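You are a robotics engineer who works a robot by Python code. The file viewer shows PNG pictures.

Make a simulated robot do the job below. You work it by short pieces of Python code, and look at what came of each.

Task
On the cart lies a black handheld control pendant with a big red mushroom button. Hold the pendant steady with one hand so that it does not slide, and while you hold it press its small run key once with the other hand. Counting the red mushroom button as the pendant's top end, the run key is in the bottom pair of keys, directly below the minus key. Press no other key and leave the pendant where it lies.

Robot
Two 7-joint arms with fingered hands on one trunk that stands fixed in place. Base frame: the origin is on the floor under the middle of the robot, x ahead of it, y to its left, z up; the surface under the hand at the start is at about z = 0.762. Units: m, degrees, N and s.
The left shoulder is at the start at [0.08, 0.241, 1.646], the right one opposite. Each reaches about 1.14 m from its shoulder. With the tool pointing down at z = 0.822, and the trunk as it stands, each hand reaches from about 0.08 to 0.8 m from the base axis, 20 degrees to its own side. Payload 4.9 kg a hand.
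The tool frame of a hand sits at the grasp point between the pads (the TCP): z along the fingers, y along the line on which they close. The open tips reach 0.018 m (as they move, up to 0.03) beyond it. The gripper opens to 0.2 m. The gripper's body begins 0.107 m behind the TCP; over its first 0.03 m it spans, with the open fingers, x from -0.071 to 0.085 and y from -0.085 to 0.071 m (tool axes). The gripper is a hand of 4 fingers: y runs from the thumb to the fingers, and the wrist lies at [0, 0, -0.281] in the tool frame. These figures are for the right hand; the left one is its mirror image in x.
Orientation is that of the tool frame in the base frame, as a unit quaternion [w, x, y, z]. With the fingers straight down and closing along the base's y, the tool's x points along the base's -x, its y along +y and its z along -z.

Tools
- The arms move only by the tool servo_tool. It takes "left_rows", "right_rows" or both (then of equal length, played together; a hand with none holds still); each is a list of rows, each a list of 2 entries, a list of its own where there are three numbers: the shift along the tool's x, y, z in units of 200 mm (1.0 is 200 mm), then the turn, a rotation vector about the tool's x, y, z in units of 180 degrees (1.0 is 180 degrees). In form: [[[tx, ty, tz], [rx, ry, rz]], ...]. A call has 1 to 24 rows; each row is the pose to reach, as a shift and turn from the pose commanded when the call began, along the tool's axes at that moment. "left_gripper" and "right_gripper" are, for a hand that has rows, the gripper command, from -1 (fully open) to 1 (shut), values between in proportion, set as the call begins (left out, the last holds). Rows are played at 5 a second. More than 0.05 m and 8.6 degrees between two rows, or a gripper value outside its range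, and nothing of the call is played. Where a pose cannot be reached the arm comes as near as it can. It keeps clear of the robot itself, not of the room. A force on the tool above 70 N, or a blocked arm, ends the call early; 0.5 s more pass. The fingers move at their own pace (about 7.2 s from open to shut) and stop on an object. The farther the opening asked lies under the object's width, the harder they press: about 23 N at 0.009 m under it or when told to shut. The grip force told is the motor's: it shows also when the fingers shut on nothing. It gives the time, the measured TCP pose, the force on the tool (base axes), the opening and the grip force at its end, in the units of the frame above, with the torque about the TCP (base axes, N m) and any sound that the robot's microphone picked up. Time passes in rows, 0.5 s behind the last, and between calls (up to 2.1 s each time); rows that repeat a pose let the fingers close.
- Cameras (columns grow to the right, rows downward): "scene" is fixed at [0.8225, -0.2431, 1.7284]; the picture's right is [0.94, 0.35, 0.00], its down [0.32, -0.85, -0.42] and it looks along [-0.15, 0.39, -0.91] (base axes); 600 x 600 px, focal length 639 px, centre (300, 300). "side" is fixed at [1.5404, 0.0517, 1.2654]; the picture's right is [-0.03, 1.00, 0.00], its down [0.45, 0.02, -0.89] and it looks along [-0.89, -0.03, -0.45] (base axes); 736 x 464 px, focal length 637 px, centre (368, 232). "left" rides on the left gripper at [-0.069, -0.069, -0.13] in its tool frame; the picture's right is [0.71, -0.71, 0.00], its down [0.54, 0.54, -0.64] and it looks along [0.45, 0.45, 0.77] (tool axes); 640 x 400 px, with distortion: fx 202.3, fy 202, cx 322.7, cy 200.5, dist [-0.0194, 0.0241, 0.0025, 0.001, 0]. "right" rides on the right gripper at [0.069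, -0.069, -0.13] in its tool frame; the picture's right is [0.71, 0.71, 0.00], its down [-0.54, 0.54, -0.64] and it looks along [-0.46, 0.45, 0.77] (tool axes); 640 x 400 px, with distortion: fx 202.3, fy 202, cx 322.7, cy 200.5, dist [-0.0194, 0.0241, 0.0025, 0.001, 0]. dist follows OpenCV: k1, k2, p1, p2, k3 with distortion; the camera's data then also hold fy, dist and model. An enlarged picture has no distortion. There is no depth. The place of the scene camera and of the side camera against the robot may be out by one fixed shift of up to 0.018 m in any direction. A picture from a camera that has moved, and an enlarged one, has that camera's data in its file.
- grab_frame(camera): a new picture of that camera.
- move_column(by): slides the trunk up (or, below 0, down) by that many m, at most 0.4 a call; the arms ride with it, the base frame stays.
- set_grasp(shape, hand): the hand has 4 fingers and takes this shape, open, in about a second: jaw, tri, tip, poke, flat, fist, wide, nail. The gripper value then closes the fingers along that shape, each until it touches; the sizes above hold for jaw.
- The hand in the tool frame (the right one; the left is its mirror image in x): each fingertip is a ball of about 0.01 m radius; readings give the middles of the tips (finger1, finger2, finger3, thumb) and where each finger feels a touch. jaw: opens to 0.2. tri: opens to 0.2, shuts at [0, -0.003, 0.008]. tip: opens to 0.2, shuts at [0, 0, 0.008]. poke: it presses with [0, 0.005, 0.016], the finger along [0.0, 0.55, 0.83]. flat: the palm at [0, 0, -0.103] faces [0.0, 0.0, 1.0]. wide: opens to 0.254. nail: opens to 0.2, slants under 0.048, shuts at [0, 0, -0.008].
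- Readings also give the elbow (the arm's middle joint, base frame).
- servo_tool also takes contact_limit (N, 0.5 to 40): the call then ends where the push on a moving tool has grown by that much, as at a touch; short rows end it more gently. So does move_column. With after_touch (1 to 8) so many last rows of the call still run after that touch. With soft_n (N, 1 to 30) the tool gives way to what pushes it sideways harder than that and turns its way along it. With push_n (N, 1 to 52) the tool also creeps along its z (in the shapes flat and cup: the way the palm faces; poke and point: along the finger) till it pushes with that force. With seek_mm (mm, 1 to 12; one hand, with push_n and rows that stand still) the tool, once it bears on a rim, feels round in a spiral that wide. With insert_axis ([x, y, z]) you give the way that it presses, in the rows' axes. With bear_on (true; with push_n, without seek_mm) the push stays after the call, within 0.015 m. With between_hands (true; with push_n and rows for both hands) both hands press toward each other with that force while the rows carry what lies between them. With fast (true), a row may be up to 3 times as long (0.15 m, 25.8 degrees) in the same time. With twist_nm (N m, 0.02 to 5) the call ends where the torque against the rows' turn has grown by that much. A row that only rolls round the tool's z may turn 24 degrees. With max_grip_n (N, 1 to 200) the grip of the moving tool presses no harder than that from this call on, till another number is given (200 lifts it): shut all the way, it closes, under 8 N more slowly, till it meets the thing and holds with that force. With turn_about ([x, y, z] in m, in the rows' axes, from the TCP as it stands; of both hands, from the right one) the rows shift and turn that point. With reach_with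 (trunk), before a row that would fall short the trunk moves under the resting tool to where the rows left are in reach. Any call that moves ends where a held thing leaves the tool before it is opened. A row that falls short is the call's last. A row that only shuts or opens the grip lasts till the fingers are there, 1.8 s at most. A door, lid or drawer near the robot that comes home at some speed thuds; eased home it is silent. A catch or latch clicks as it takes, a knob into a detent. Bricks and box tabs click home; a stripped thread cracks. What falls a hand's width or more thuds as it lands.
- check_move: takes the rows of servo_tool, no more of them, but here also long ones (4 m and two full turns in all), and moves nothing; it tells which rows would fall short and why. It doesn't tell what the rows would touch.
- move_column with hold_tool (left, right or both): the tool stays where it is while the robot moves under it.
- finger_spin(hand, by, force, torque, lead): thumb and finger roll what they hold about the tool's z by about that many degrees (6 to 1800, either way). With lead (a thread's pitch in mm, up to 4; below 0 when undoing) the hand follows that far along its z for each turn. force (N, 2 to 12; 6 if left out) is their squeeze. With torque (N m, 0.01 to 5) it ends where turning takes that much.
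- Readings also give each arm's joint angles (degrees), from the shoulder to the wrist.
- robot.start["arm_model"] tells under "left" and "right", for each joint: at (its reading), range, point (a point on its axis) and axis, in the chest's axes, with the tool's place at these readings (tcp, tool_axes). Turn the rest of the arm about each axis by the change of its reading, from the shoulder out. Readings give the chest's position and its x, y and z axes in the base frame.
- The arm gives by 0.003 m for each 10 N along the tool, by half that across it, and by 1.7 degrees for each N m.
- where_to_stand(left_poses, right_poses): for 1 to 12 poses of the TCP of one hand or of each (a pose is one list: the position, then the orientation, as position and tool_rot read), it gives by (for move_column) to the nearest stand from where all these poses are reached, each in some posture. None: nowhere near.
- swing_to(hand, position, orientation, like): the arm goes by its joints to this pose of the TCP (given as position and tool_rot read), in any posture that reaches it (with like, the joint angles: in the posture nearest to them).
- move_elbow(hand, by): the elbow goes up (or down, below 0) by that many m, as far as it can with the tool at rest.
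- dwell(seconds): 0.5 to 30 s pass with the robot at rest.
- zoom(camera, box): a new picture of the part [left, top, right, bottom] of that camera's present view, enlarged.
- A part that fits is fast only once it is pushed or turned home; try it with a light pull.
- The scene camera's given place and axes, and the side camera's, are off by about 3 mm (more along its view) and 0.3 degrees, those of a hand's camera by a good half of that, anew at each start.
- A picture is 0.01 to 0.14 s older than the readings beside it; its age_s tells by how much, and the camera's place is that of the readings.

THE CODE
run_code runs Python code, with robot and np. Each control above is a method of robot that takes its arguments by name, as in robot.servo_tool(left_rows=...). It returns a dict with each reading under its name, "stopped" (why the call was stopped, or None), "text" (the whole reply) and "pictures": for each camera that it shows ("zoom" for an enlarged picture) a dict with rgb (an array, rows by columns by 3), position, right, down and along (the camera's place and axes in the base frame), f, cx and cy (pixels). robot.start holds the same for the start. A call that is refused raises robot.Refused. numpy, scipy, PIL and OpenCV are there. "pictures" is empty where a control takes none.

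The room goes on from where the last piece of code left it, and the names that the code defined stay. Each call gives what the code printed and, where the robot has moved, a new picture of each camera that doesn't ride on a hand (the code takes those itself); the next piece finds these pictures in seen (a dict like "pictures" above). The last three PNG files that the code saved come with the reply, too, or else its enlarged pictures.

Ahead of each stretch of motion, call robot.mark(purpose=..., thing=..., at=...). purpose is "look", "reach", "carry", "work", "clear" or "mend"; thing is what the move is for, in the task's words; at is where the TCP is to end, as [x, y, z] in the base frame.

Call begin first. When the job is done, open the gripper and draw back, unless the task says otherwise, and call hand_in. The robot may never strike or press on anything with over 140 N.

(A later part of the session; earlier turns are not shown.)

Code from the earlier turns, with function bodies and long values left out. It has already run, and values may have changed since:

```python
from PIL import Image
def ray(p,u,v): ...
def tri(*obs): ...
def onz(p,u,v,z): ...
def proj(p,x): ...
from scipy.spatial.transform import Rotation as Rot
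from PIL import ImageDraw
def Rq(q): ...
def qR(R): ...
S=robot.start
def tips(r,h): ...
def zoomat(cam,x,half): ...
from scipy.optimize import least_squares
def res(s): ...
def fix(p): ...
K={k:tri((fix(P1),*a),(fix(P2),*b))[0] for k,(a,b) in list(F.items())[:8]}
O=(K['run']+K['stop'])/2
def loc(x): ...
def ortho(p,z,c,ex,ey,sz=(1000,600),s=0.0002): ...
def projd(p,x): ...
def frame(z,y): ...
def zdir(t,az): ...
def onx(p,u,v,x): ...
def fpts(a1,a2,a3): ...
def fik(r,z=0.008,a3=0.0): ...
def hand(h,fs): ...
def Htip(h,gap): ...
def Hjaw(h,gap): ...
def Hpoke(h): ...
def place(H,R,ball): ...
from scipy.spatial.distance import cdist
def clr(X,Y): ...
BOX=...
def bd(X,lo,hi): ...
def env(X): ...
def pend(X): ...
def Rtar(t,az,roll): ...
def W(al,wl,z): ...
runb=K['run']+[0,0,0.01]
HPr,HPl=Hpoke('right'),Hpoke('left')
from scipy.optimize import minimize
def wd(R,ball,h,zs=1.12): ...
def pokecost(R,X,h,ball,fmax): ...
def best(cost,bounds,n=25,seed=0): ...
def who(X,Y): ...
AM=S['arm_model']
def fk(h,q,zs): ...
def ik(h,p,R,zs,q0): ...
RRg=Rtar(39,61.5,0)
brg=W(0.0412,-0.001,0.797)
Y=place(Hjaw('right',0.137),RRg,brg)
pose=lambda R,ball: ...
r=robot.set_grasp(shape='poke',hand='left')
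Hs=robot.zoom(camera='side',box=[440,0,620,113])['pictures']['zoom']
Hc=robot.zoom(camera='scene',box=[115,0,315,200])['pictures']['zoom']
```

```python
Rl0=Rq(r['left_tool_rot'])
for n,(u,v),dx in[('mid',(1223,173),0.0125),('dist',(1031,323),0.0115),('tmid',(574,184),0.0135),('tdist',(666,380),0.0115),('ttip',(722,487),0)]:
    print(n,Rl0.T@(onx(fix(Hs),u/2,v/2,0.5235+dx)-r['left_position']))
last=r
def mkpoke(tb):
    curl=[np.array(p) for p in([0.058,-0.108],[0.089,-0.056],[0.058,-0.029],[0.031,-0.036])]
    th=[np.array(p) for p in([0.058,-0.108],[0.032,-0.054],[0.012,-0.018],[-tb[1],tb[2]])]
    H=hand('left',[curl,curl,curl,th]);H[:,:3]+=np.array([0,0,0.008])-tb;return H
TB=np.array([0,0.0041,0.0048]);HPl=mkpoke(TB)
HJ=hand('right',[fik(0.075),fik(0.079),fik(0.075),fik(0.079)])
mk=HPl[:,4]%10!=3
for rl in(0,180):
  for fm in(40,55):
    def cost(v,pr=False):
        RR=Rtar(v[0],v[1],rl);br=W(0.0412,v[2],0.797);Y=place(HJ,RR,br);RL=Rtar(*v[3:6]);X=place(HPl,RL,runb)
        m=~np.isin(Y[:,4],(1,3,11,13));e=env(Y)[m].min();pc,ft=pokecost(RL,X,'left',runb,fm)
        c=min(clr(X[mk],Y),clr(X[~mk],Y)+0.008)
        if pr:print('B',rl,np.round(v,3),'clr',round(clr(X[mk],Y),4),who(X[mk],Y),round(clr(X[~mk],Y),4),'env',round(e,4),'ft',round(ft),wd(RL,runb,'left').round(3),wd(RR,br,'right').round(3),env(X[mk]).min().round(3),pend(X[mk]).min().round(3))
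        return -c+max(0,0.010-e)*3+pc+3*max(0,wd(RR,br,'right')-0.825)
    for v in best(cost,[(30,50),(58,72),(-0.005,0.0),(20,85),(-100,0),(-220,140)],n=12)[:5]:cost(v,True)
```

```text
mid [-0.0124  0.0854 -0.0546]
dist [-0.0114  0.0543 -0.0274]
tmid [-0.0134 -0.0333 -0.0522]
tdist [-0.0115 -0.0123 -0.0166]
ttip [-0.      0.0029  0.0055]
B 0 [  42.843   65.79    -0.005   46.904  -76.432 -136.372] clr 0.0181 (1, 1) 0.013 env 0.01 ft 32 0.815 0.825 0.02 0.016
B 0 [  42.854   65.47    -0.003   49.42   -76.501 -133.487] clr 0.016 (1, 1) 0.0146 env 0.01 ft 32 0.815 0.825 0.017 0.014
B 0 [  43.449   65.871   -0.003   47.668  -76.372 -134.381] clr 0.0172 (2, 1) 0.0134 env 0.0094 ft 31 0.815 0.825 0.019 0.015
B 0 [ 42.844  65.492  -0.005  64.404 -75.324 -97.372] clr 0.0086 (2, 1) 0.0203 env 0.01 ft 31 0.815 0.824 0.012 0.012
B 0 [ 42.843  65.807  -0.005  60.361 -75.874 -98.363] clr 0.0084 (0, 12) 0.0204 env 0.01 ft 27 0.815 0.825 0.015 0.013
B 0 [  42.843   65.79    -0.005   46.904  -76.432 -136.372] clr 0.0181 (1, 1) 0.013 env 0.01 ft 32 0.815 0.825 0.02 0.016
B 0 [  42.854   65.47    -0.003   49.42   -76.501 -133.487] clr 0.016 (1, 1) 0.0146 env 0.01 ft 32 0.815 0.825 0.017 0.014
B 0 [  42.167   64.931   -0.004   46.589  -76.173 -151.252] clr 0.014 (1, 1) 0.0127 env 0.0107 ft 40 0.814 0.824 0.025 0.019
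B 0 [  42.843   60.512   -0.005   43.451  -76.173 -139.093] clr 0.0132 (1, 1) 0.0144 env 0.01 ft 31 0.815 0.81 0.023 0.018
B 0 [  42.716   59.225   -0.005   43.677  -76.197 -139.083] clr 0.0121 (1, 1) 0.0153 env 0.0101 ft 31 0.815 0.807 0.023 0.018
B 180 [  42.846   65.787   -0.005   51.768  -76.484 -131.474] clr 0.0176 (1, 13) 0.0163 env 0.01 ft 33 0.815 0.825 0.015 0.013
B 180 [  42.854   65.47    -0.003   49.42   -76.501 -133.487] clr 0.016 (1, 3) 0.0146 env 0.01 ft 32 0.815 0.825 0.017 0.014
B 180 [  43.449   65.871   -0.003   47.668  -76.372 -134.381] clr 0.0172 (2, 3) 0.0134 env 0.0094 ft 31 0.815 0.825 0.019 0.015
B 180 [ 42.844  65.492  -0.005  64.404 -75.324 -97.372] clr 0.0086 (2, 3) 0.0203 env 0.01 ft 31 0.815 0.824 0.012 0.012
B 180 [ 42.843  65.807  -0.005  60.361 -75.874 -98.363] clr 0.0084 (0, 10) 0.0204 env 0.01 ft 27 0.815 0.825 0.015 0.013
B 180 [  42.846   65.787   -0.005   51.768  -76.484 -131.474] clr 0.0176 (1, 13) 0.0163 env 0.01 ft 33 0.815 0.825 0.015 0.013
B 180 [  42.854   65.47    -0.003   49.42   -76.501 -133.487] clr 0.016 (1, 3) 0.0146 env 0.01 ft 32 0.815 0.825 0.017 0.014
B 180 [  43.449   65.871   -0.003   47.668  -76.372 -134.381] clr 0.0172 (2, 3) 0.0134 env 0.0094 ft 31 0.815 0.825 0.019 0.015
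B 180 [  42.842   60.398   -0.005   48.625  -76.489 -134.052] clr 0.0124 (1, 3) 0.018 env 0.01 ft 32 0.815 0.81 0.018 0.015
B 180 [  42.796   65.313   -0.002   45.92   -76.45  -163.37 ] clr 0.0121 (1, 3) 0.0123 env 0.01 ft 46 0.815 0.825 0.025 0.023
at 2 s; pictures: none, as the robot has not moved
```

```python
RRg=Rtar(42,65.5,0);brg=W(0.0412,-0.004,0.797);RLg=Rtar(49,-77,-136)
pRg=brg-0.008*RRg[:,2];pLg=runb-RLg@TB
print(pRg,pLg)
R0=Rtar(0,0,0)
def Rty(tv,yaw):  # lean vector (deg, horizontal) and yaw
    return Rot.from_rotvec(np.radians([tv[1],-tv[0],0])).as_matrix()@Rot.from_euler('z',yaw,degrees=True).as_matrix()@R0
def par(p,t,az,yaw): return np.r_[p,t*np.cos(np.radians(az)),t*np.sin(np.radians(az)),yaw]
def unpar(v): return v[:3],Rty(v[3:5],v[5])
print(np.abs(unpar(par(pLg,49,-77,-213))[1]-RLg).max())
def ease(n,k=0.25):
    v=np.minimum(1,np.minimum(np.arange(1,n+1),np.arange(n,0,-1))/(1+k*n*0.5));return np.cumsum(v)/v.sum()
def path(v0,v1,n): return [unpar(v0+(v1-v0)*s) for s in ease(n)]
def rows(cur,ps):
    p0,Rc=cur;return [[[float(x) for x in Rc.T@(p-p0)/0.2],[float(x) for x in Rot.from_matrix(Rc.T@R).as_rotvec()/np.pi]] for p,R in ps]
def meas(r,h): return np.array(r[h+'_position']),Rq(r[h+'_tool_rot'])
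V={'left':[par(last['left_position'],0,0,0),par([0.85,0.22,1.06],40,-55,-160),par(pLg+[-0.015,0.085,0.065+0.16],49,-77,-213)],
   'right':[par(last['right_position'],0,0,0),par([0.87,-0.07,1.035],36,55,50),par(pRg+[0,0,0.06+0.16],42,65.5,65.5)]}
for h in V:
    q=np.array(last[h+'_joint angles']);print(h)
    seq=[(p,R,1.646) for p,R in path(V[h][0],V[h][1],22)]+[(*unpar(V[h][1]),z) for z in np.linspace(1.6,1.246,8)]+[(p,R,1.246) for p,R in path(V[h][1],V[h][2],10)]
    for i,(p,R,z) in enumerate(seq):
        q,e=ik(h,p,R,z,q);pts=fk(h,q,z)[2]
        if i%4==1 or i==len(seq)-1:print(i,q.round(0),round(e,2),pts[3].round(3),pts[5].round(3))
ck=robot.check_move(**{h+'_rows':rows(meas(last,h),path(V[h][0],V[h][1],22)) for h in V});print(ck['text'])
```

```text
[0.969  0.0417 0.8029] [0.9392 0.0764 0.8221]
1.3537086428554783
left
1 [   5.    3.   -1.  112.    2. -114.   80.] 0.0 [0.141 0.246 1.201] [0.532 0.272 1.338]
5 [   7.    8.   -1.  105.    9. -108.   49.] 0.0 [0.182 0.253 1.209] [0.575 0.294 1.334]
9 [  10.   13.   -3.   97.   17. -101.   15.] 0.0 [0.222 0.265 1.221] [0.62  0.317 1.325]
13 [ 13.  19.  -5.  87.  25. -93. -19.] 0.0 [0.262 0.28  1.238] [0.667 0.338 1.311]
17 [ 16.  26.  -8.  74.  34. -83. -55.] 0.0 [0.305 0.298 1.262] [0.714 0.357 1.291]
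21 [ 16.  31. -10.  64.  41. -76. -81.] 0.0 [0.336 0.309 1.283] [0.746 0.368 1.275]
25 [ 17.  36.  -9.  83.  41. -96. -66.] 0.0 [0.367 0.322 1.113] [0.746 0.368 1.275]
29 [  16.   51.   -7.   87.   45. -111.  -53.] 0.0 [0.441 0.337 0.996] [0.746 0.368 1.275]
33 [  15.   55.   -9.   76.   51. -107.  -73.] 0.0 [0.458 0.339 1.024] [0.797 0.369 1.261]
37 [  14.   61.  -10.   60.   57. -102. -101.] 0.0 [0.481 0.334 1.067] [0.857 0.369 1.24 ]
39 [  13.   64.  -10.   53.   60. -101. -111.] 0.0 [0.49  0.331 1.086] [0.877 0.368 1.231]
right
1 [  -5.    2.    5.  105.    1. -106.  -92.] 0.0 [ 0.139 -0.239  1.201] [ 0.546 -0.238  1.281]
5 [  -5.    8.    4.   98.    7. -101. -100.] 0.0 [ 0.184 -0.235  1.209] [ 0.592 -0.233  1.285]
9 [  -5.   14.    4.   90.   12.  -95. -110.] 0.0 [ 0.231 -0.231  1.223] [ 0.641 -0.227  1.285]
13 [  -4.   21.    3.   80.   18.  -87. -121.] 0.0 [ 0.278 -0.228  1.243] [ 0.691 -0.22   1.28 ]
17 [  -4.   28.    3.   67.   24.  -77. -133.] 0.0 [ 0.327 -0.224  1.271] [ 0.742 -0.212  1.27 ]
21 [  -4.   34.    3.   57.   28.  -70. -143.] 0.0 [ 0.362 -0.221  1.298] [ 0.775 -0.205  1.262]
25 [  -4.   38.    2.   78.   26.  -92. -131.] 0.0 [ 0.386 -0.219  1.12 ] [ 0.775 -0.205  1.262]
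29 [  -5.   51.    3.   84.   27. -109. -122.] 0.0 [ 0.454 -0.212  1.   ] [ 0.775 -0.205  1.262]
33 [  -6.   56.    2.   72.   29. -102. -128.] 0.0 [ 0.471 -0.2    1.028] [ 0.82  -0.176  1.251]
37 [  -8.   63.    2.   56.   32.  -93. -137.] 0.0 [ 0.492 -0.184  1.078] [ 0.873 -0.141  1.237]
39 [  -9.   66.    2.   48.   33.  -89. -141.] 0.0 [ 0.5   -0.179  1.101] [ 0.891 -0.129  1.232]
every row is in reach
left fingertips at the last pose, as now bent (base frame): [[0.806, 0.227, 1.084], [0.842, 0.215, 1.107], [0.864, 0.252, 1.095], [0.851, 0.214, 1.06]]
right fingertips at the last pose, as now bent (base frame): [[0.813, -0.132, 0.966], [0.787, 0.003, 1.035], [0.929, 0.001, 1.093], [0.957, -0.135, 1.024]]
at 2 s; pictures: scene, side
```

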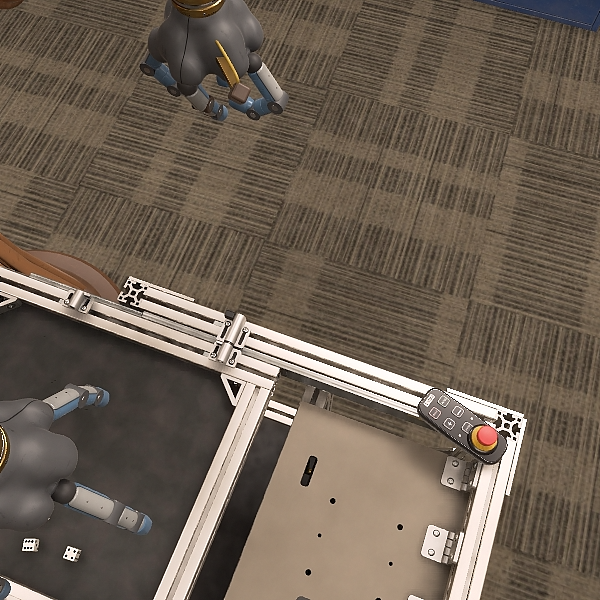

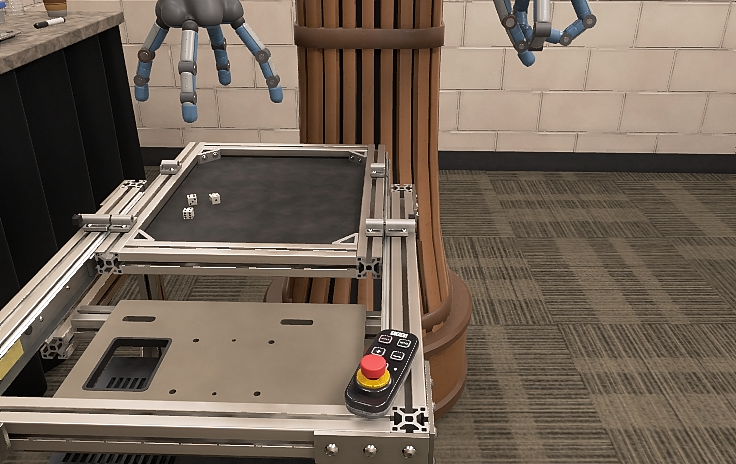

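```python
RLg=Rtar(49,-77,-134);pLg=runb-RLg@TB
print(np.abs(unpar(par(pLg,49,-77,57))[1]-RLg).max())
V['left']=[par(last['left_position'],0,0,0),par([0.86,0.21,1.06],41,-55,40),par(pLg+[-0.015,0.085,0.065+0.16],49,-77,57)]
h='left';q=np.array(last[h+'_joint angles'])
seq=[(p,R,1.646) for p,R in path(V[h][0],V[h][1],14)]+[(*unpar(V[h][1]),z) for z in np.linspace(1.6,1.246,8)]+[(p,R,1.246) for p,R in path(V[h][1],V[h][2],8)]+[(pLg,RLg,1.086)]
for i,(p,R,z) in enumerate(seq):
    q,e=ik(h,p,R,z,q);pts=fk(h,q,z)[2]
    if i%2==1 or i==len(seq)-1:print(i,q.round(0),round(e,2),pts[3].round(3),pts[5].round(3))
ck=robot.check_move(**{h+'_rows':rows(meas(last,h),path(V[h][0],V[h][1],14)) for h in V});print(ck['text'])
print(robot.where_to_stand(left_poses=[[float(x) for x in pLg]+qR(RLg)],right_poses=[[float(x) for x in pRg]+qR(RRg)])['text'])
print(robot.where_to_stand(left_poses=[[float(x) for x in pLg]+qR(RLg)])['text'])
for az in(62,63,64,65,66):
    print(az,robot.where_to_stand(right_poses=[pose(Rtar(42,az,0),brg)])['text'])
```

```text
1.1102230246251565e-16
1 [   4.    4.   -0.  111.    3. -113.   91.] 0.0 [0.152 0.247 1.203] [0.543 0.277 1.337]
3 [   5.    8.    2.  105.    9. -108.   97.] 0.0 [0.186 0.251 1.21 ] [0.58  0.294 1.334]
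5 [   4.   13.    4.   98.   15. -102.  103.] 0.0 [0.22  0.254 1.22 ] [0.617 0.311 1.326]
7 [  4.  18.   6.  90.  20. -96. 108.] 0.0 [0.254 0.257 1.232] [0.654 0.327 1.315]
9 [  3.  23.   9.  80.  25. -90. 111.] 0.0 [0.289 0.259 1.249] [0.693 0.342 1.301]
11 [  3.  28.  11.  69.  29. -83. 113.] 0.0 [0.328 0.261 1.272] [0.732 0.355 1.283]
13 [  3.  32.  13.  62.  32. -79. 113.] 0.0 [0.351 0.264 1.289] [0.754 0.361 1.272]
15 [  2.  33.  13.  73.  31. -89. 121.] 0.0 [0.358 0.261 1.198] [0.754 0.361 1.272]
17 [  2.  37.  12.  81.  31. -99. 127.] 0.0 [0.382 0.261 1.117] [0.754 0.361 1.272]
19 [   2.   44.   12.   85.   31. -108.  133.] 0.0 [0.417 0.263 1.051] [0.754 0.361 1.272]
21 [   3.   52.   11.   86.   31. -115.  138.] 0.0 [0.455 0.267 1.   ] [0.754 0.361 1.272]
23 [   2.   54.   13.   80.   32. -114.  141.] 0.0 [0.465 0.263 1.016] [0.781 0.363 1.265]
25 [   1.   57.   15.   72.   33. -113.  145.] 0.0 [0.478 0.26  1.039] [0.816 0.366 1.255]
27 [   1.   61.   17.   62.   34. -111.  149.] 0.0 [0.491 0.26  1.066] [0.85  0.367 1.242]
29 [   1.   65.   19.   53.   34. -110.  151.] 0.0 [0.501 0.263 1.09 ] [0.876 0.368 1.231]
30 [  -4.   62.   18.   49.   33. -100.  150.] 0.0 [0.492 0.224 0.909] [0.891 0.283 1.006]
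every row is in reach
left fingertips at the last pose, as now bent (base frame): [[0.87, 0.25, 1.087], [0.83, 0.246, 1.067], [0.82, 0.21, 1.091], [0.858, 0.21, 1.055]]
right fingertips at the last pose, as now bent (base frame): [[0.813, -0.132, 0.966], [0.787, 0.003, 1.035], [0.929, 0.001, 1.093], [0.957, -0.135, 1.024]]
by: -0.6
by: -0.6
62 by: -0.6
63 by: -0.6
64 by: -0.6
65 by: -0.6
66 by: None
at 2 s; pictures: scene, side
```

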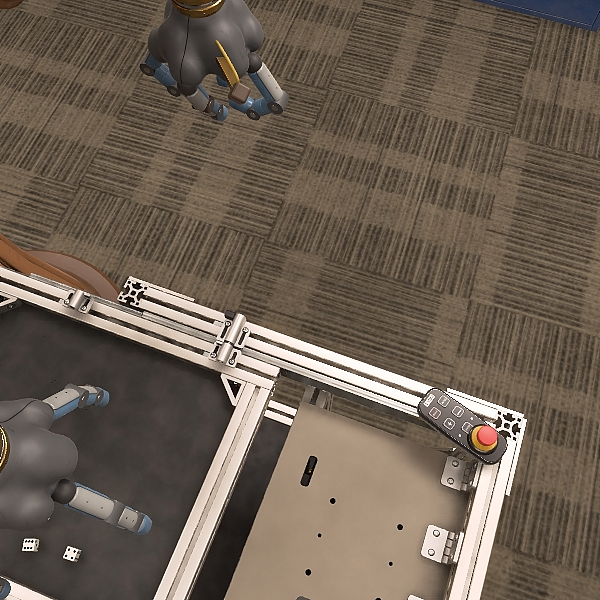

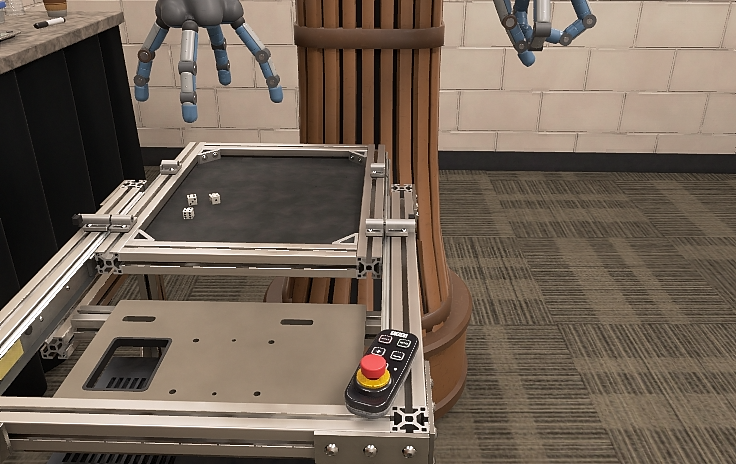

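```python
V['left'][1]=par([0.885,0.21,1.05],44,-48,40)
rw={h+'_rows':rows(meas(last,h),path(V[h][0],V[h][1],14)) for h in V}
ck=robot.check_move(**rw);print(ck['text'])
assert ck['text'].startswith('every row is in reach')
robot.mark(purpose='reach',thing='pendant',at=[float(x) for x in V['right'][1][:3]])
last=robot.servo_tool(**rw,right_gripper=-0.54);print(last['text'])
for c in('left','right'):
    Image.fromarray(robot.grab_frame(camera=c)['pictures'][c]['rgb']).resize((1280,800)).save(c+'.png')
```

```text
every row is in reach
left fingertips at the last pose, as now bent (base frame): [[0.891, 0.25, 1.078], [0.853, 0.245, 1.054], [0.842, 0.208, 1.077], [0.884, 0.21, 1.045]]
right fingertips at the last pose, as now bent (base frame): [[0.813, -0.132, 0.966], [0.787, 0.003, 1.035], [0.929, 0.001, 1.093], [0.957, -0.135, 1.024]]
time: 5.6
left_position: [0.8834, 0.2108, 1.0503]
left_tool_rot: [0.143, -0.317, 0.871, -0.348]
left_ft_force: [0.3, 0.2, -0.1]
left_torque: [0.0, -0.04, -0.01]
left_finger_gap: 0.0
left_grasp_force: 0.1
left_shape: poke
left_fingertips: [[-0.0335, 0.0, -0.0395], [-0.0004, 0.0347, -0.0385], [0.034, 0.0002, -0.0387], [0.0004, -0.0007, 0.0088]]
left_joint angles: [2.4, 30.6, 12.8, 62.1, 33.6, -71.9, 110.3]
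left_elbow: [0.342, 0.2599, 1.2845]
right_position: [0.8696, -0.0686, 1.0344]
right_tool_rot: [0.266, -0.404, 0.862, 0.153]
right_ft_force: [0.1, -0.4, -0.6]
right_torque: [-0.01, 0.04, -0.01]
right_finger_gap: 0.1497
right_grasp_force: 0.1
right_shape: jaw
right_fingertips: [[0.0866, 0.0005, 0.0075], [-0.0003, 0.0856, 0.0083], [-0.0857, -0.0003, 0.0081], [-0.0005, -0.0873, 0.0081]]
right_joint angles: [-3.6, 32.5, 0.9, 59.7, 28.8, -70.8, -141.8]
right_elbow: [0.3527, -0.2261, 1.2932]
left joints allow a turn about the tool's z of: [290.0, -70.0]
right joints allow a turn about the tool's z of: [360.0, -30.0]
trunk travel left (down, up): [-0.664, 0.176]
chest position: [0.0093, 0.0004, 1.6455]
chest axes: [[1.0, 0.0, -0.0051], [0.0, 1.0, -0.0004], [0.0051, 0.0004, 1.0]]
at 6 s; pictures: scene, side, left.png, right.png
```

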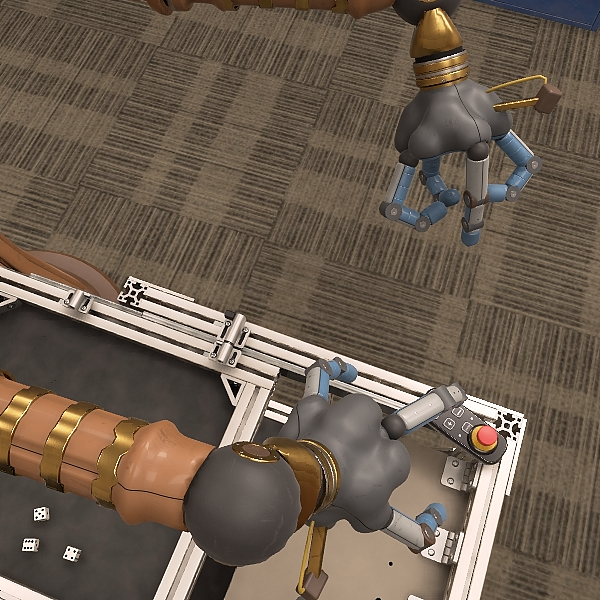

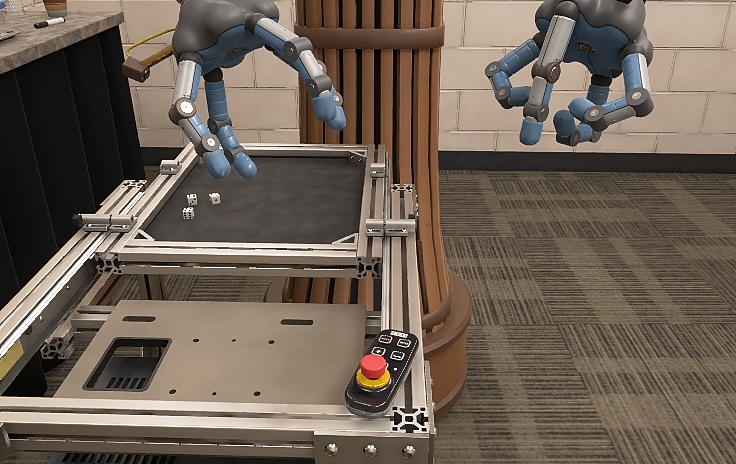

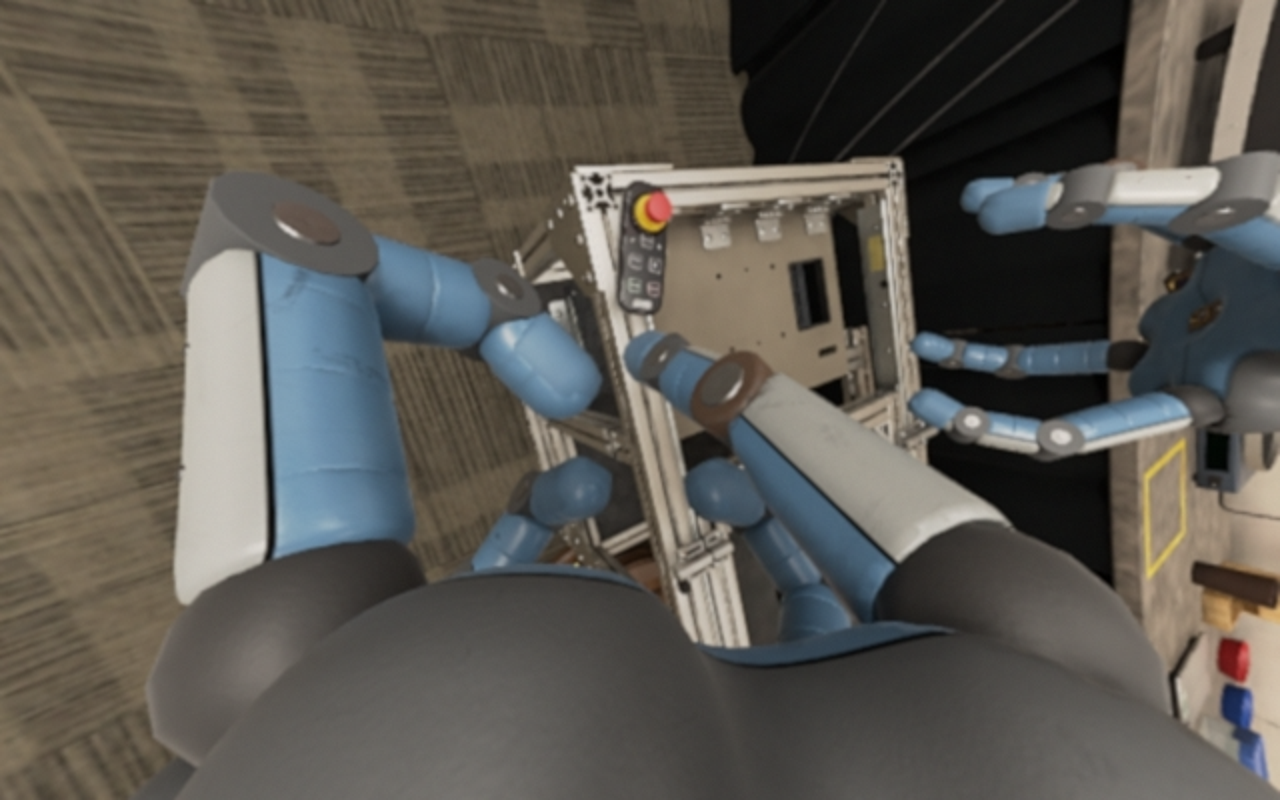

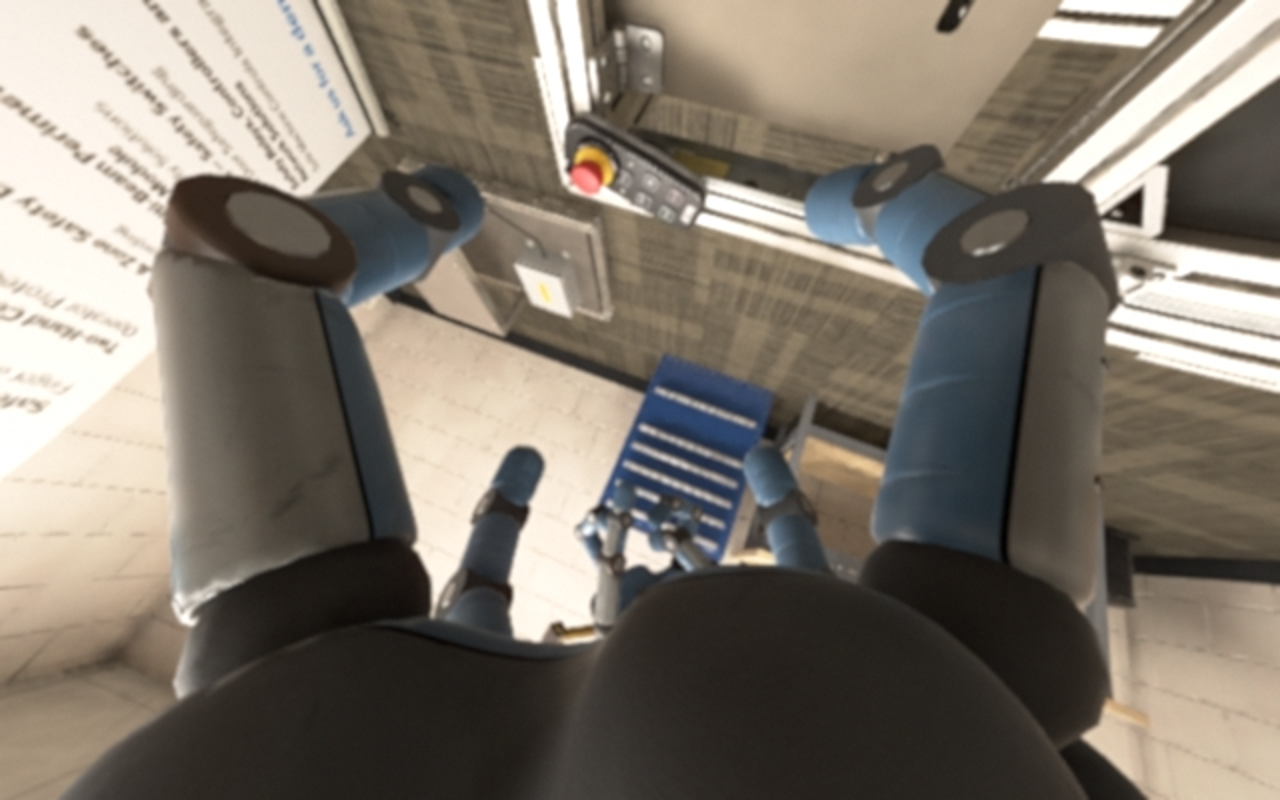

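```python
def hzoom(h,x,half=64):
    g=robot.grab_frame(camera=h)['pictures'][h];u,v=projd(g,x);hv=half*0.625
    u=min(max(u,half),640-half);v=min(max(v,hv),400-hv)
    return robot.zoom(camera=h,box=[int(u-half),int(v-hv),int(u+half),int(v+hv)])['pictures']['zoom']
def show(p,name,pts=(),sc=2,balls=()):
    H,Wd=p['rgb'].shape[:2];im=Image.fromarray(p['rgb']).resize((Wd*sc,H*sc),Image.LANCZOS);d=ImageDraw.Draw(im)
    for x in pts:
        u,v=proj(p,x)*sc;d.line([u-7,v,u+7,v],fill=(0,255,0));d.line([u,v-7,u,v+7],fill=(0,255,0))
    for t in balls:
        n=t-p['position'];n/=np.linalg.norm(n);e1=np.cross(n,[1,0,0]);e1/=np.linalg.norm(e1);e2=np.cross(n,e1)
        d.line([tuple(sc*proj(p,t+0.01*(np.cos(q)*e1+np.sin(q)*e2))) for q in np.linspace(0,6.284,40)],fill=(255,255,0))
    im.save(name)
ZL1=hzoom('left',W(0.04,0,0.805));ZR1=hzoom('right',W(0.04,0,0.805));r1=last
show(ZL1,'a.png',K.values());show(ZR1,'b.png',K.values())
ZS1=robot.zoom(camera='side',box=[170,0,630,290])['pictures']['zoom']
show(fix(ZS1),'c.png',balls=list(tips(last,'left'))+list(tips(last,'right')))
```

```text
at 6 s; pictures: a.png, b.png, c.png
```

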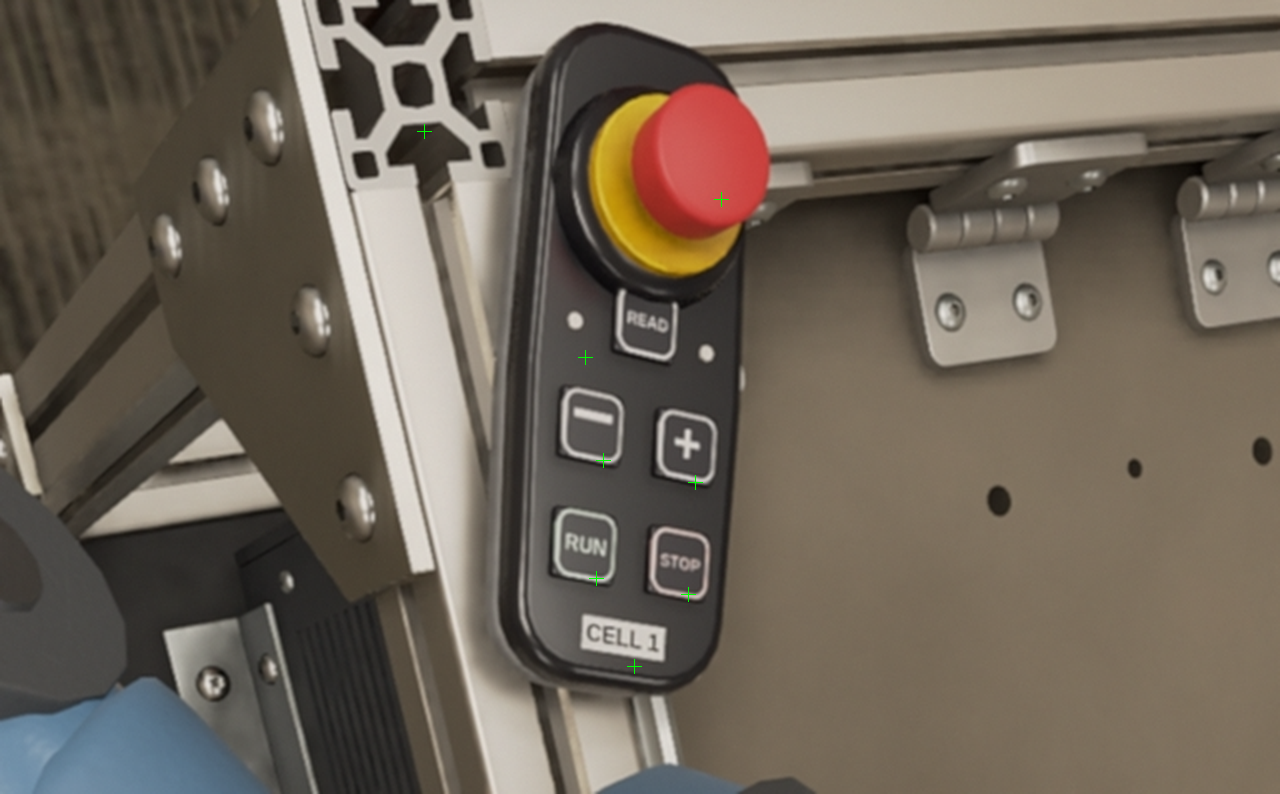

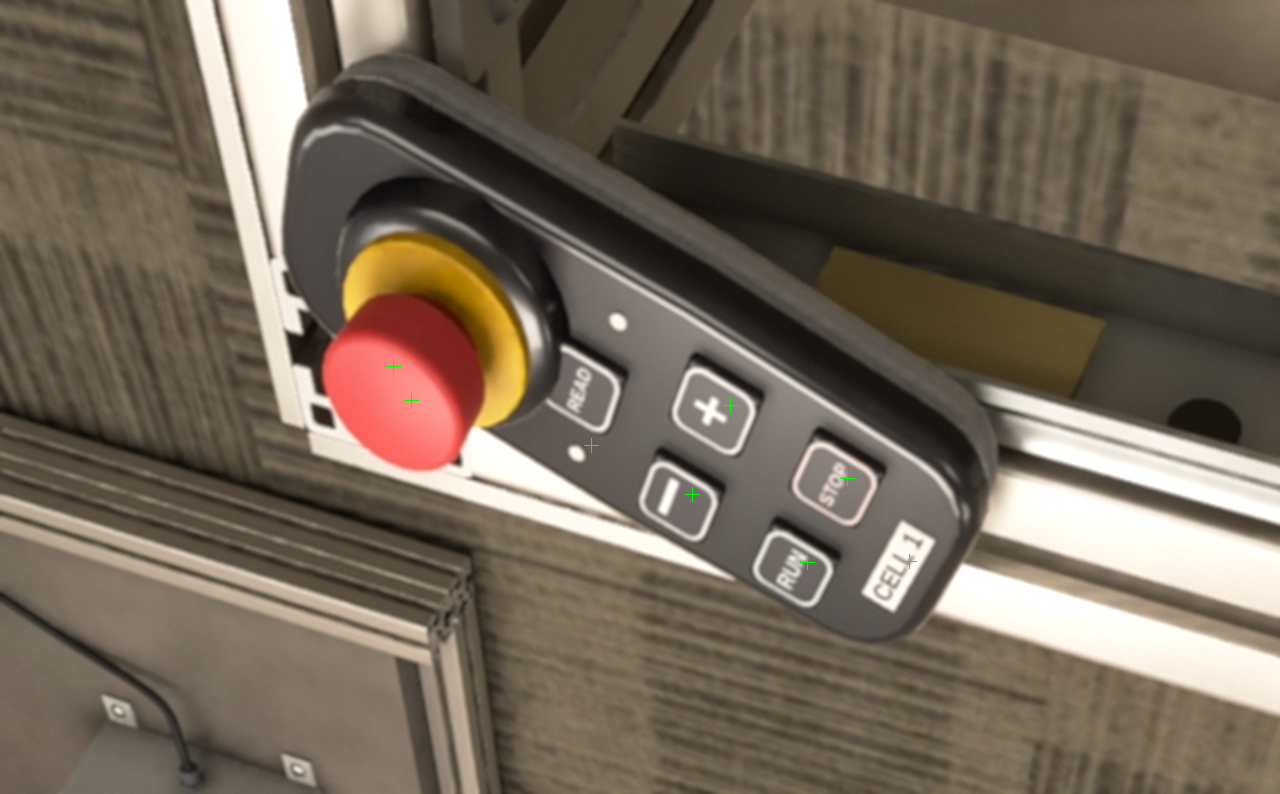

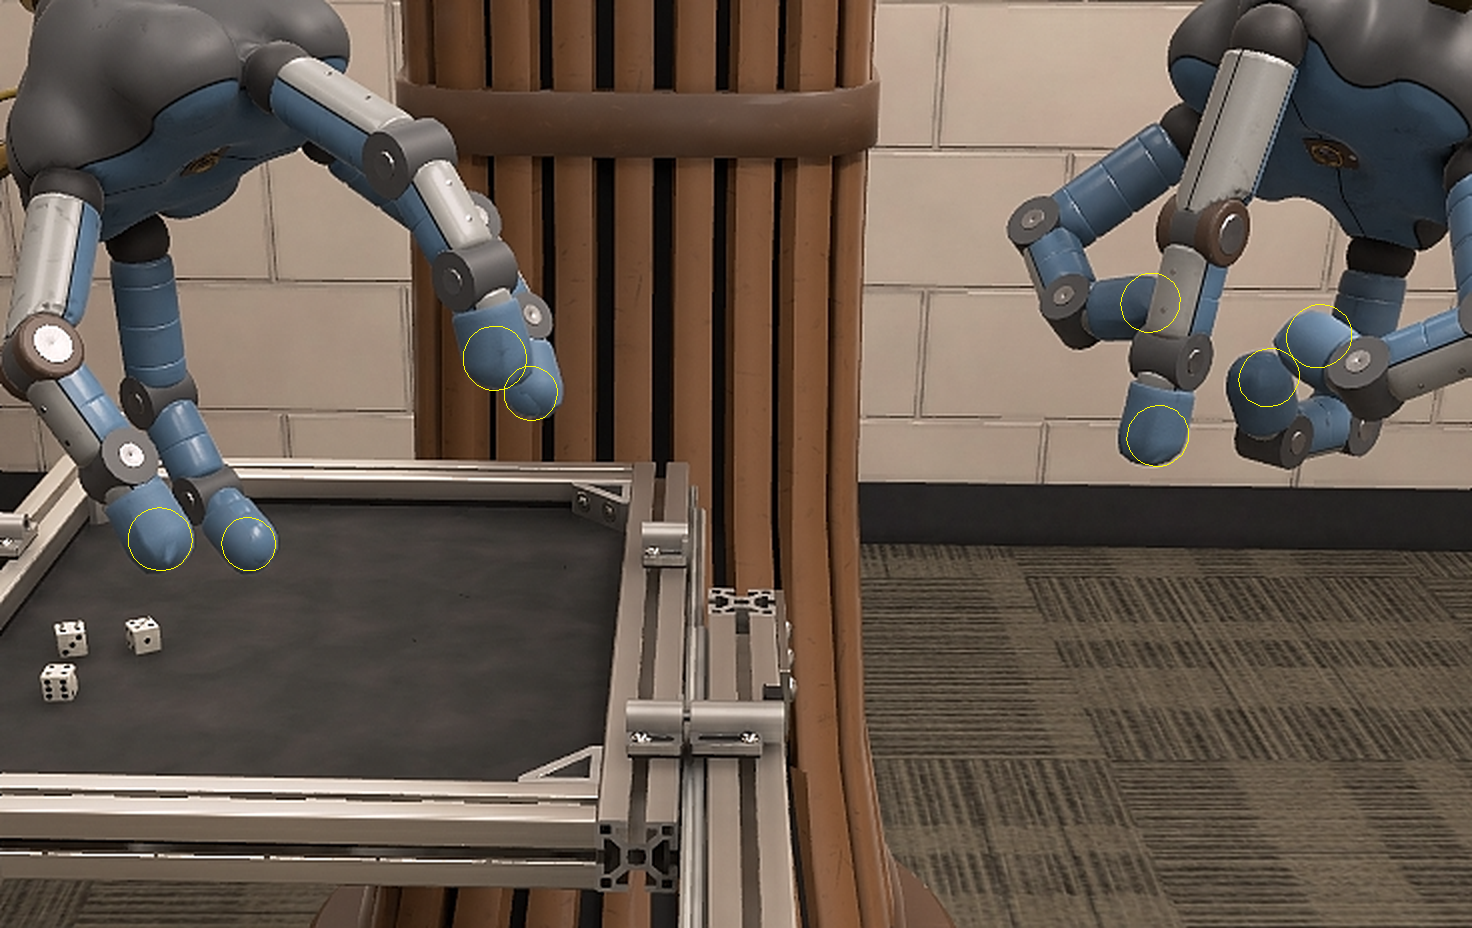

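```python
G1={'run':((586,545),(793,569)),'stop':((680,562),(834,484)),'minus':((593,424),(678,500)),'plus':((687,446),(713,410)),'led':((575,320),(576,453)),'label':((624,638),(899,566))}
for k,(p,q) in G1.items():
    x,e=tri((ZL1,p[0]/2,p[1]/2),(ZR1,q[0]/2,q[1]/2));print(k,x,np.round(e,4),x-K[k])
robot.mark(purpose='reach',thing='pendant',at=last['right_position'])
last=robot.move_column(by=-0.4,hold_tool='both');print(last['text'])
```

```text
run [0.9416 0.0757 0.8077] [0.0023 0.0023] [0.0049 0.0017 0.0009]
stop [0.9345 0.0538 0.8077] [0.0023 0.0023] [0.0047 0.0014 0.0008]
minus [0.9657 0.0679 0.8076] [0.0024 0.0024] [0.0052 0.0018 0.0007]
plus [0.9585 0.046  0.8075] [0.0023 0.0023] [0.0054 0.0015 0.0007]
led [0.9875 0.0659 0.8057] [0.0023 0.0023] [0.0054 0.0019 0.0011]
label [0.9212 0.07   0.8052] [0.0023 0.0023] [0.0042 0.0015 0.0002]
time: 11.9
left_position: [0.8835, 0.2108, 1.0506]
left_tool_rot: [0.143, -0.317, 0.871, -0.349]
left_ft_force: [-0.9, 0.1, 0.2]
left_torque: [0.02, -0.01, -0.02]
left_finger_gap: 0.0
left_grasp_force: 0.1
left_shape: poke
left_fingertips: [[-0.0335, 0.0, -0.0395], [-0.0004, 0.0347, -0.0385], [0.034, 0.0002, -0.0387], [0.0004, -0.0007, 0.0088]]
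left_joint angles: [2.9, 49.0, 10.2, 88.5, 30.8, -108.4, 136.1]
left_elbow: [0.444, 0.2657, 0.9883]
right_position: [0.8686, -0.0692, 1.0354]
right_tool_rot: [0.264, -0.404, 0.862, 0.154]
right_ft_force: [-0.5, -0.1, -0.6]
right_torque: [-0.01, -0.01, -0.03]
right_finger_gap: 0.1497
right_grasp_force: 0.0
right_shape: jaw
right_fingertips: [[0.0866, 0.0005, 0.0075], [-0.0003, 0.0856, 0.0083], [-0.0857, -0.0003, 0.0081], [-0.0005, -0.0873, 0.0081]]
right_joint angles: [-4.7, 50.9, 2.5, 85.4, 27.3, -110.1, -121.9]
right_elbow: [0.4526, -0.2132, 1.0004]
trunk travel left (down, up): [-0.264, 0.576]
chest position: [0.0074, 0.0002, 1.2476]
chest axes: [[1.0, 0.0, -0.0058], [0.0, 1.0, -0.0005], [0.0058, 0.0005, 1.0]]
at 12 s; pictures: scene, side
```

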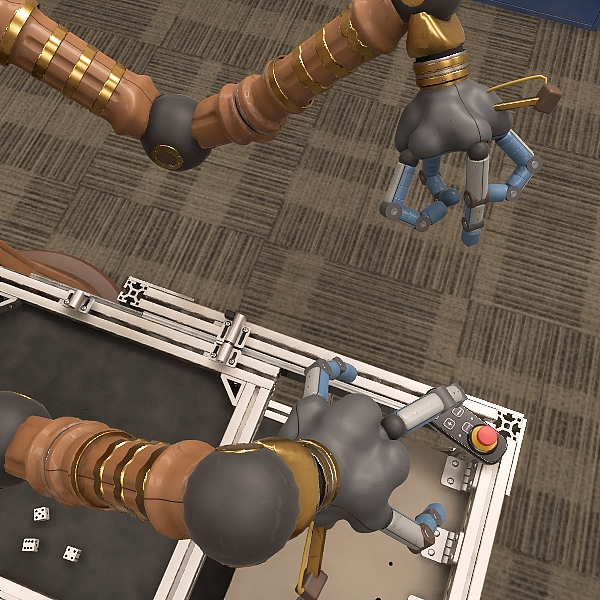

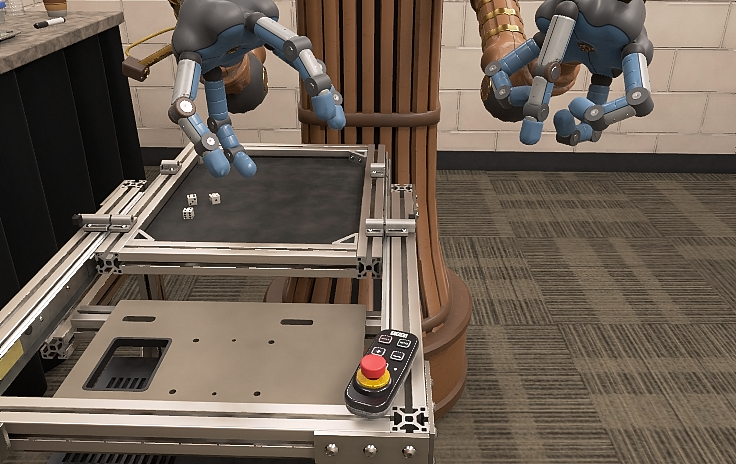

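```python
K0={k:v.copy() for k,v in K.items()};BOX0=[(np.array(l,float),np.array(h,float)) for l,h in BOX]
def setoff(d):
    global K,O,runb,BOX
    K={k:v+d for k,v in K0.items()};O=(K['run']+K['stop'])/2;runb=K['run']+[0,0,0.01];BOX=[(l+d,h+d) for l,h in BOX0]
setoff(np.array([0.0045,0.0015,0.001]))
TB=np.array(last['left_fingertips'][3])
def mkpoke(tb):
    curl=[np.array(p) for p in([0.058,-0.108],[0.090,-0.057],[0.061,-0.029],[0.034,-0.039])]
    th=[np.array(p) for p in([0.058,-0.108],[0.036,-0.052],[0.016,-0.015],[-tb[1],tb[2]])]
    H=hand('left',[curl,curl,curl,th]);H[:,:3]+=np.array([0,0,0.008])-tb;return H
HPl=mkpoke(TB)
RRg=Rtar(42,65.5,0);brg=W(0.0412,-0.004,0.798);pRg=brg-0.008*RRg[:,2]
RLg=Rtar(49,-77,-134);pLg=runb-RLg@TB
Y=place(HJ,RRg,brg)
for d in([0,0,-0.003],[0,0,0],[0,0,0.01],[0,0,0.02],[-0.005,0.02,0.025],[-0.01,0.05,0.04],[-0.015,0.085,0.065]):
    X=place(HPl,RLg,runb+d);print(d,clr(X[mk],Y).round(4),who(X[mk],Y),clr(X[~mk],Y).round(4),who(X[~mk],Y),env(X[mk]).min().round(3),pend(X[mk]).min().round(3))
print('standby vs pregrasp',clr(X,place(Hjaw('right',0.153),RRg,brg+[0,0,0.06])))
U=np.array([0,0,0.15]);sb=np.array([-0.015,0.085,0.065])
ck=robot.check_move(right_rows=rows(meas(last,'right'),[(pRg+U+[0,0,0.06],RRg),(pRg+U,RRg),(pRg+U,RRg),(pRg+U,RRg)]),
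  left_rows=rows(meas(last,'left'),[(pLg+U+sb,RLg),(pLg+U+sb,RLg),(pLg+U+[0,0,0.012],RLg),(pLg+U-[0,0,0.005],RLg)]));print(ck['text'])
```

```text
[0, 0, -0.003] 0.0139 (2, 1) 0.0155 (3, 2) 0.018 0.021
[0, 0, 0] 0.0153 (2, 1) 0.0157 (3, 2) 0.02 0.023
[0, 0, 0.01] 0.021 (2, 1) 0.0151 (3, 2) 0.028 0.028
[0, 0, 0.02] 0.0271 (2, 1) 0.0141 (3, 2) 0.037 0.034
[-0.005, 0.02, 0.025] 0.0425 (2, 1) 0.0286 (3, 2) 0.052 0.052
[-0.01, 0.05, 0.04] 0.073 (2, 1) 0.0488 (3, 2) 0.084 0.083
[-0.015, 0.085, 0.065] 0.1097 (2, 2) 0.079 (13, 2) 0.127 0.125
standby vs pregrasp 0.06592702513394216
every row is in reach
left fingertips at the last pose, as now bent (base frame): [[0.952, 0.131, 0.976], [0.905, 0.12, 0.975], [0.912, 0.09, 1.012], [0.94, 0.076, 0.963]]
right fingertips at the last pose, as now bent (base frame): [[0.95, -0.01, 0.891], [0.898, 0.084, 0.949], [1.003, 0.106, 1.008], [1.056, 0.012, 0.95]]
at 12 s; pictures: scene, side
```

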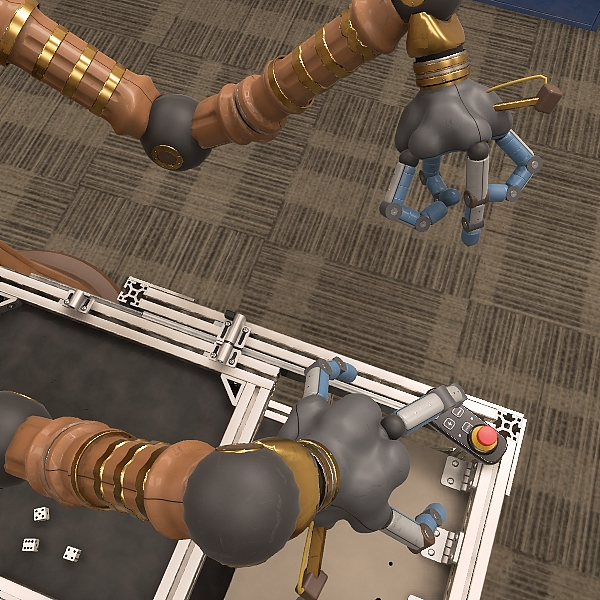

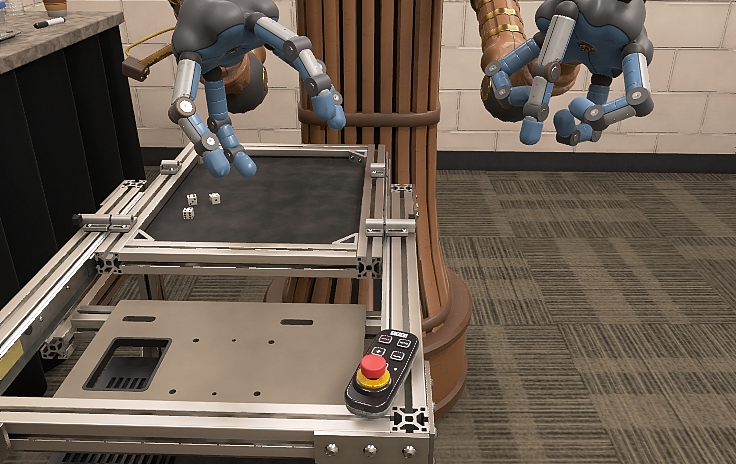

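```python
def lin(cur,goal,n):
    (p0,Ra),(p1,Rb)=cur,goal;rv=Rot.from_matrix(Ra.T@Rb).as_rotvec()
    return [(p0+(p1-p0)*s,Ra@Rot.from_rotvec(rv*s).as_matrix()) for s in ease(n)]
fl=lambda p:[round(float(x),4) for x in p]
cR,cL=meas(last,'right'),meas(last,'left')
robot.mark(purpose='reach',thing='pendant',at=fl(pRg+[0,0,0.05]))
last=robot.servo_tool(right_rows=rows(cR,lin(cR,(pRg+U+[0,0,0.05],RRg),7)),left_rows=rows(cL,lin(cL,(pLg+U+sb,RLg),7)))
print(last['stopped'],last['right_position'],last['left_position'],last['chest position'],pRg+U+[0,0,0.05],pLg+U+sb)
assert last['stopped'] is None and np.linalg.norm(np.array(last['right_position'])-(pRg+U+[0,0,0.05]))<0.006
last=robot.move_column(by=-0.15);print(last['text'])
ZL2=hzoom('left',W(0.04,0,0.805),110);ZR2=hzoom('right',W(0.04,0,0.805),130);r2=last
show(ZL2,'a.png',K.values(),balls=tips(last,'right'));show(ZR2,'b.png',K.values(),balls=list(tips(last,'right'))+[tips(last,'left')[3]])
ZS2=robot.zoom(camera='side',box=[255,240,535,416])['pictures']['zoom']
show(fix(ZS2),'c.png',K.values(),balls=list(tips(last,'left'))+list(tips(last,'right')))
```

```text
None [0.9737, 0.0445, 1.0057] [0.924, 0.1668, 1.0394] [0.0065, 0.0006, 1.2483] [0.9735 0.0432 1.0039] [0.9244 0.1674 1.038 ]
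time: 16.4
left_position: [0.925, 0.1668, 0.8879]
left_tool_rot: [-0.114, -0.435, 0.799, -0.398]
left_ft_force: [-0.2, 0.2, 0.7]
left_torque: [0.0, 0.0, 0.0]
left_finger_gap: 0.0
left_grasp_force: 0.0
left_shape: poke
left_fingertips: [[-0.0335, 0.0, -0.0395], [-0.0004, 0.0347, -0.0385], [0.034, 0.0002, -0.0387], [0.0004, -0.0007, 0.0088]]
left_joint angles: [1.8, 63.7, 17.7, 54.5, 35.5, -110.1, 151.4]
left_elbow: [0.497, 0.2636, 0.9362]
right_position: [0.9747, 0.046, 0.8566]
right_tool_rot: [0.305, -0.505, 0.784, 0.193]
right_ft_force: [-0.8, -0.1, 0.3]
right_torque: [0.0, -0.03, -0.02]
right_finger_gap: 0.1497
right_grasp_force: 0.0
right_shape: jaw
right_fingertips: [[0.0866, 0.0005, 0.0075], [-0.0003, 0.0856, 0.0083], [-0.0857, -0.0003, 0.0081], [-0.0005, -0.0873, 0.0081]]
right_joint angles: [-8.5, 64.3, 1.4, 49.5, 33.3, -87.9, -141.4]
right_elbow: [0.4935, -0.1817, 0.9413]
trunk travel left (down, up): [-0.114, 0.726]
chest position: [0.0065, -0.0, 1.0968]
chest axes: [[1.0, 0.0, -0.0062], [0.0, 1.0, -0.0007], [0.0062, 0.0007, 1.0]]
at 16 s; pictures: scene, side, a.png, b.png, c.png
```

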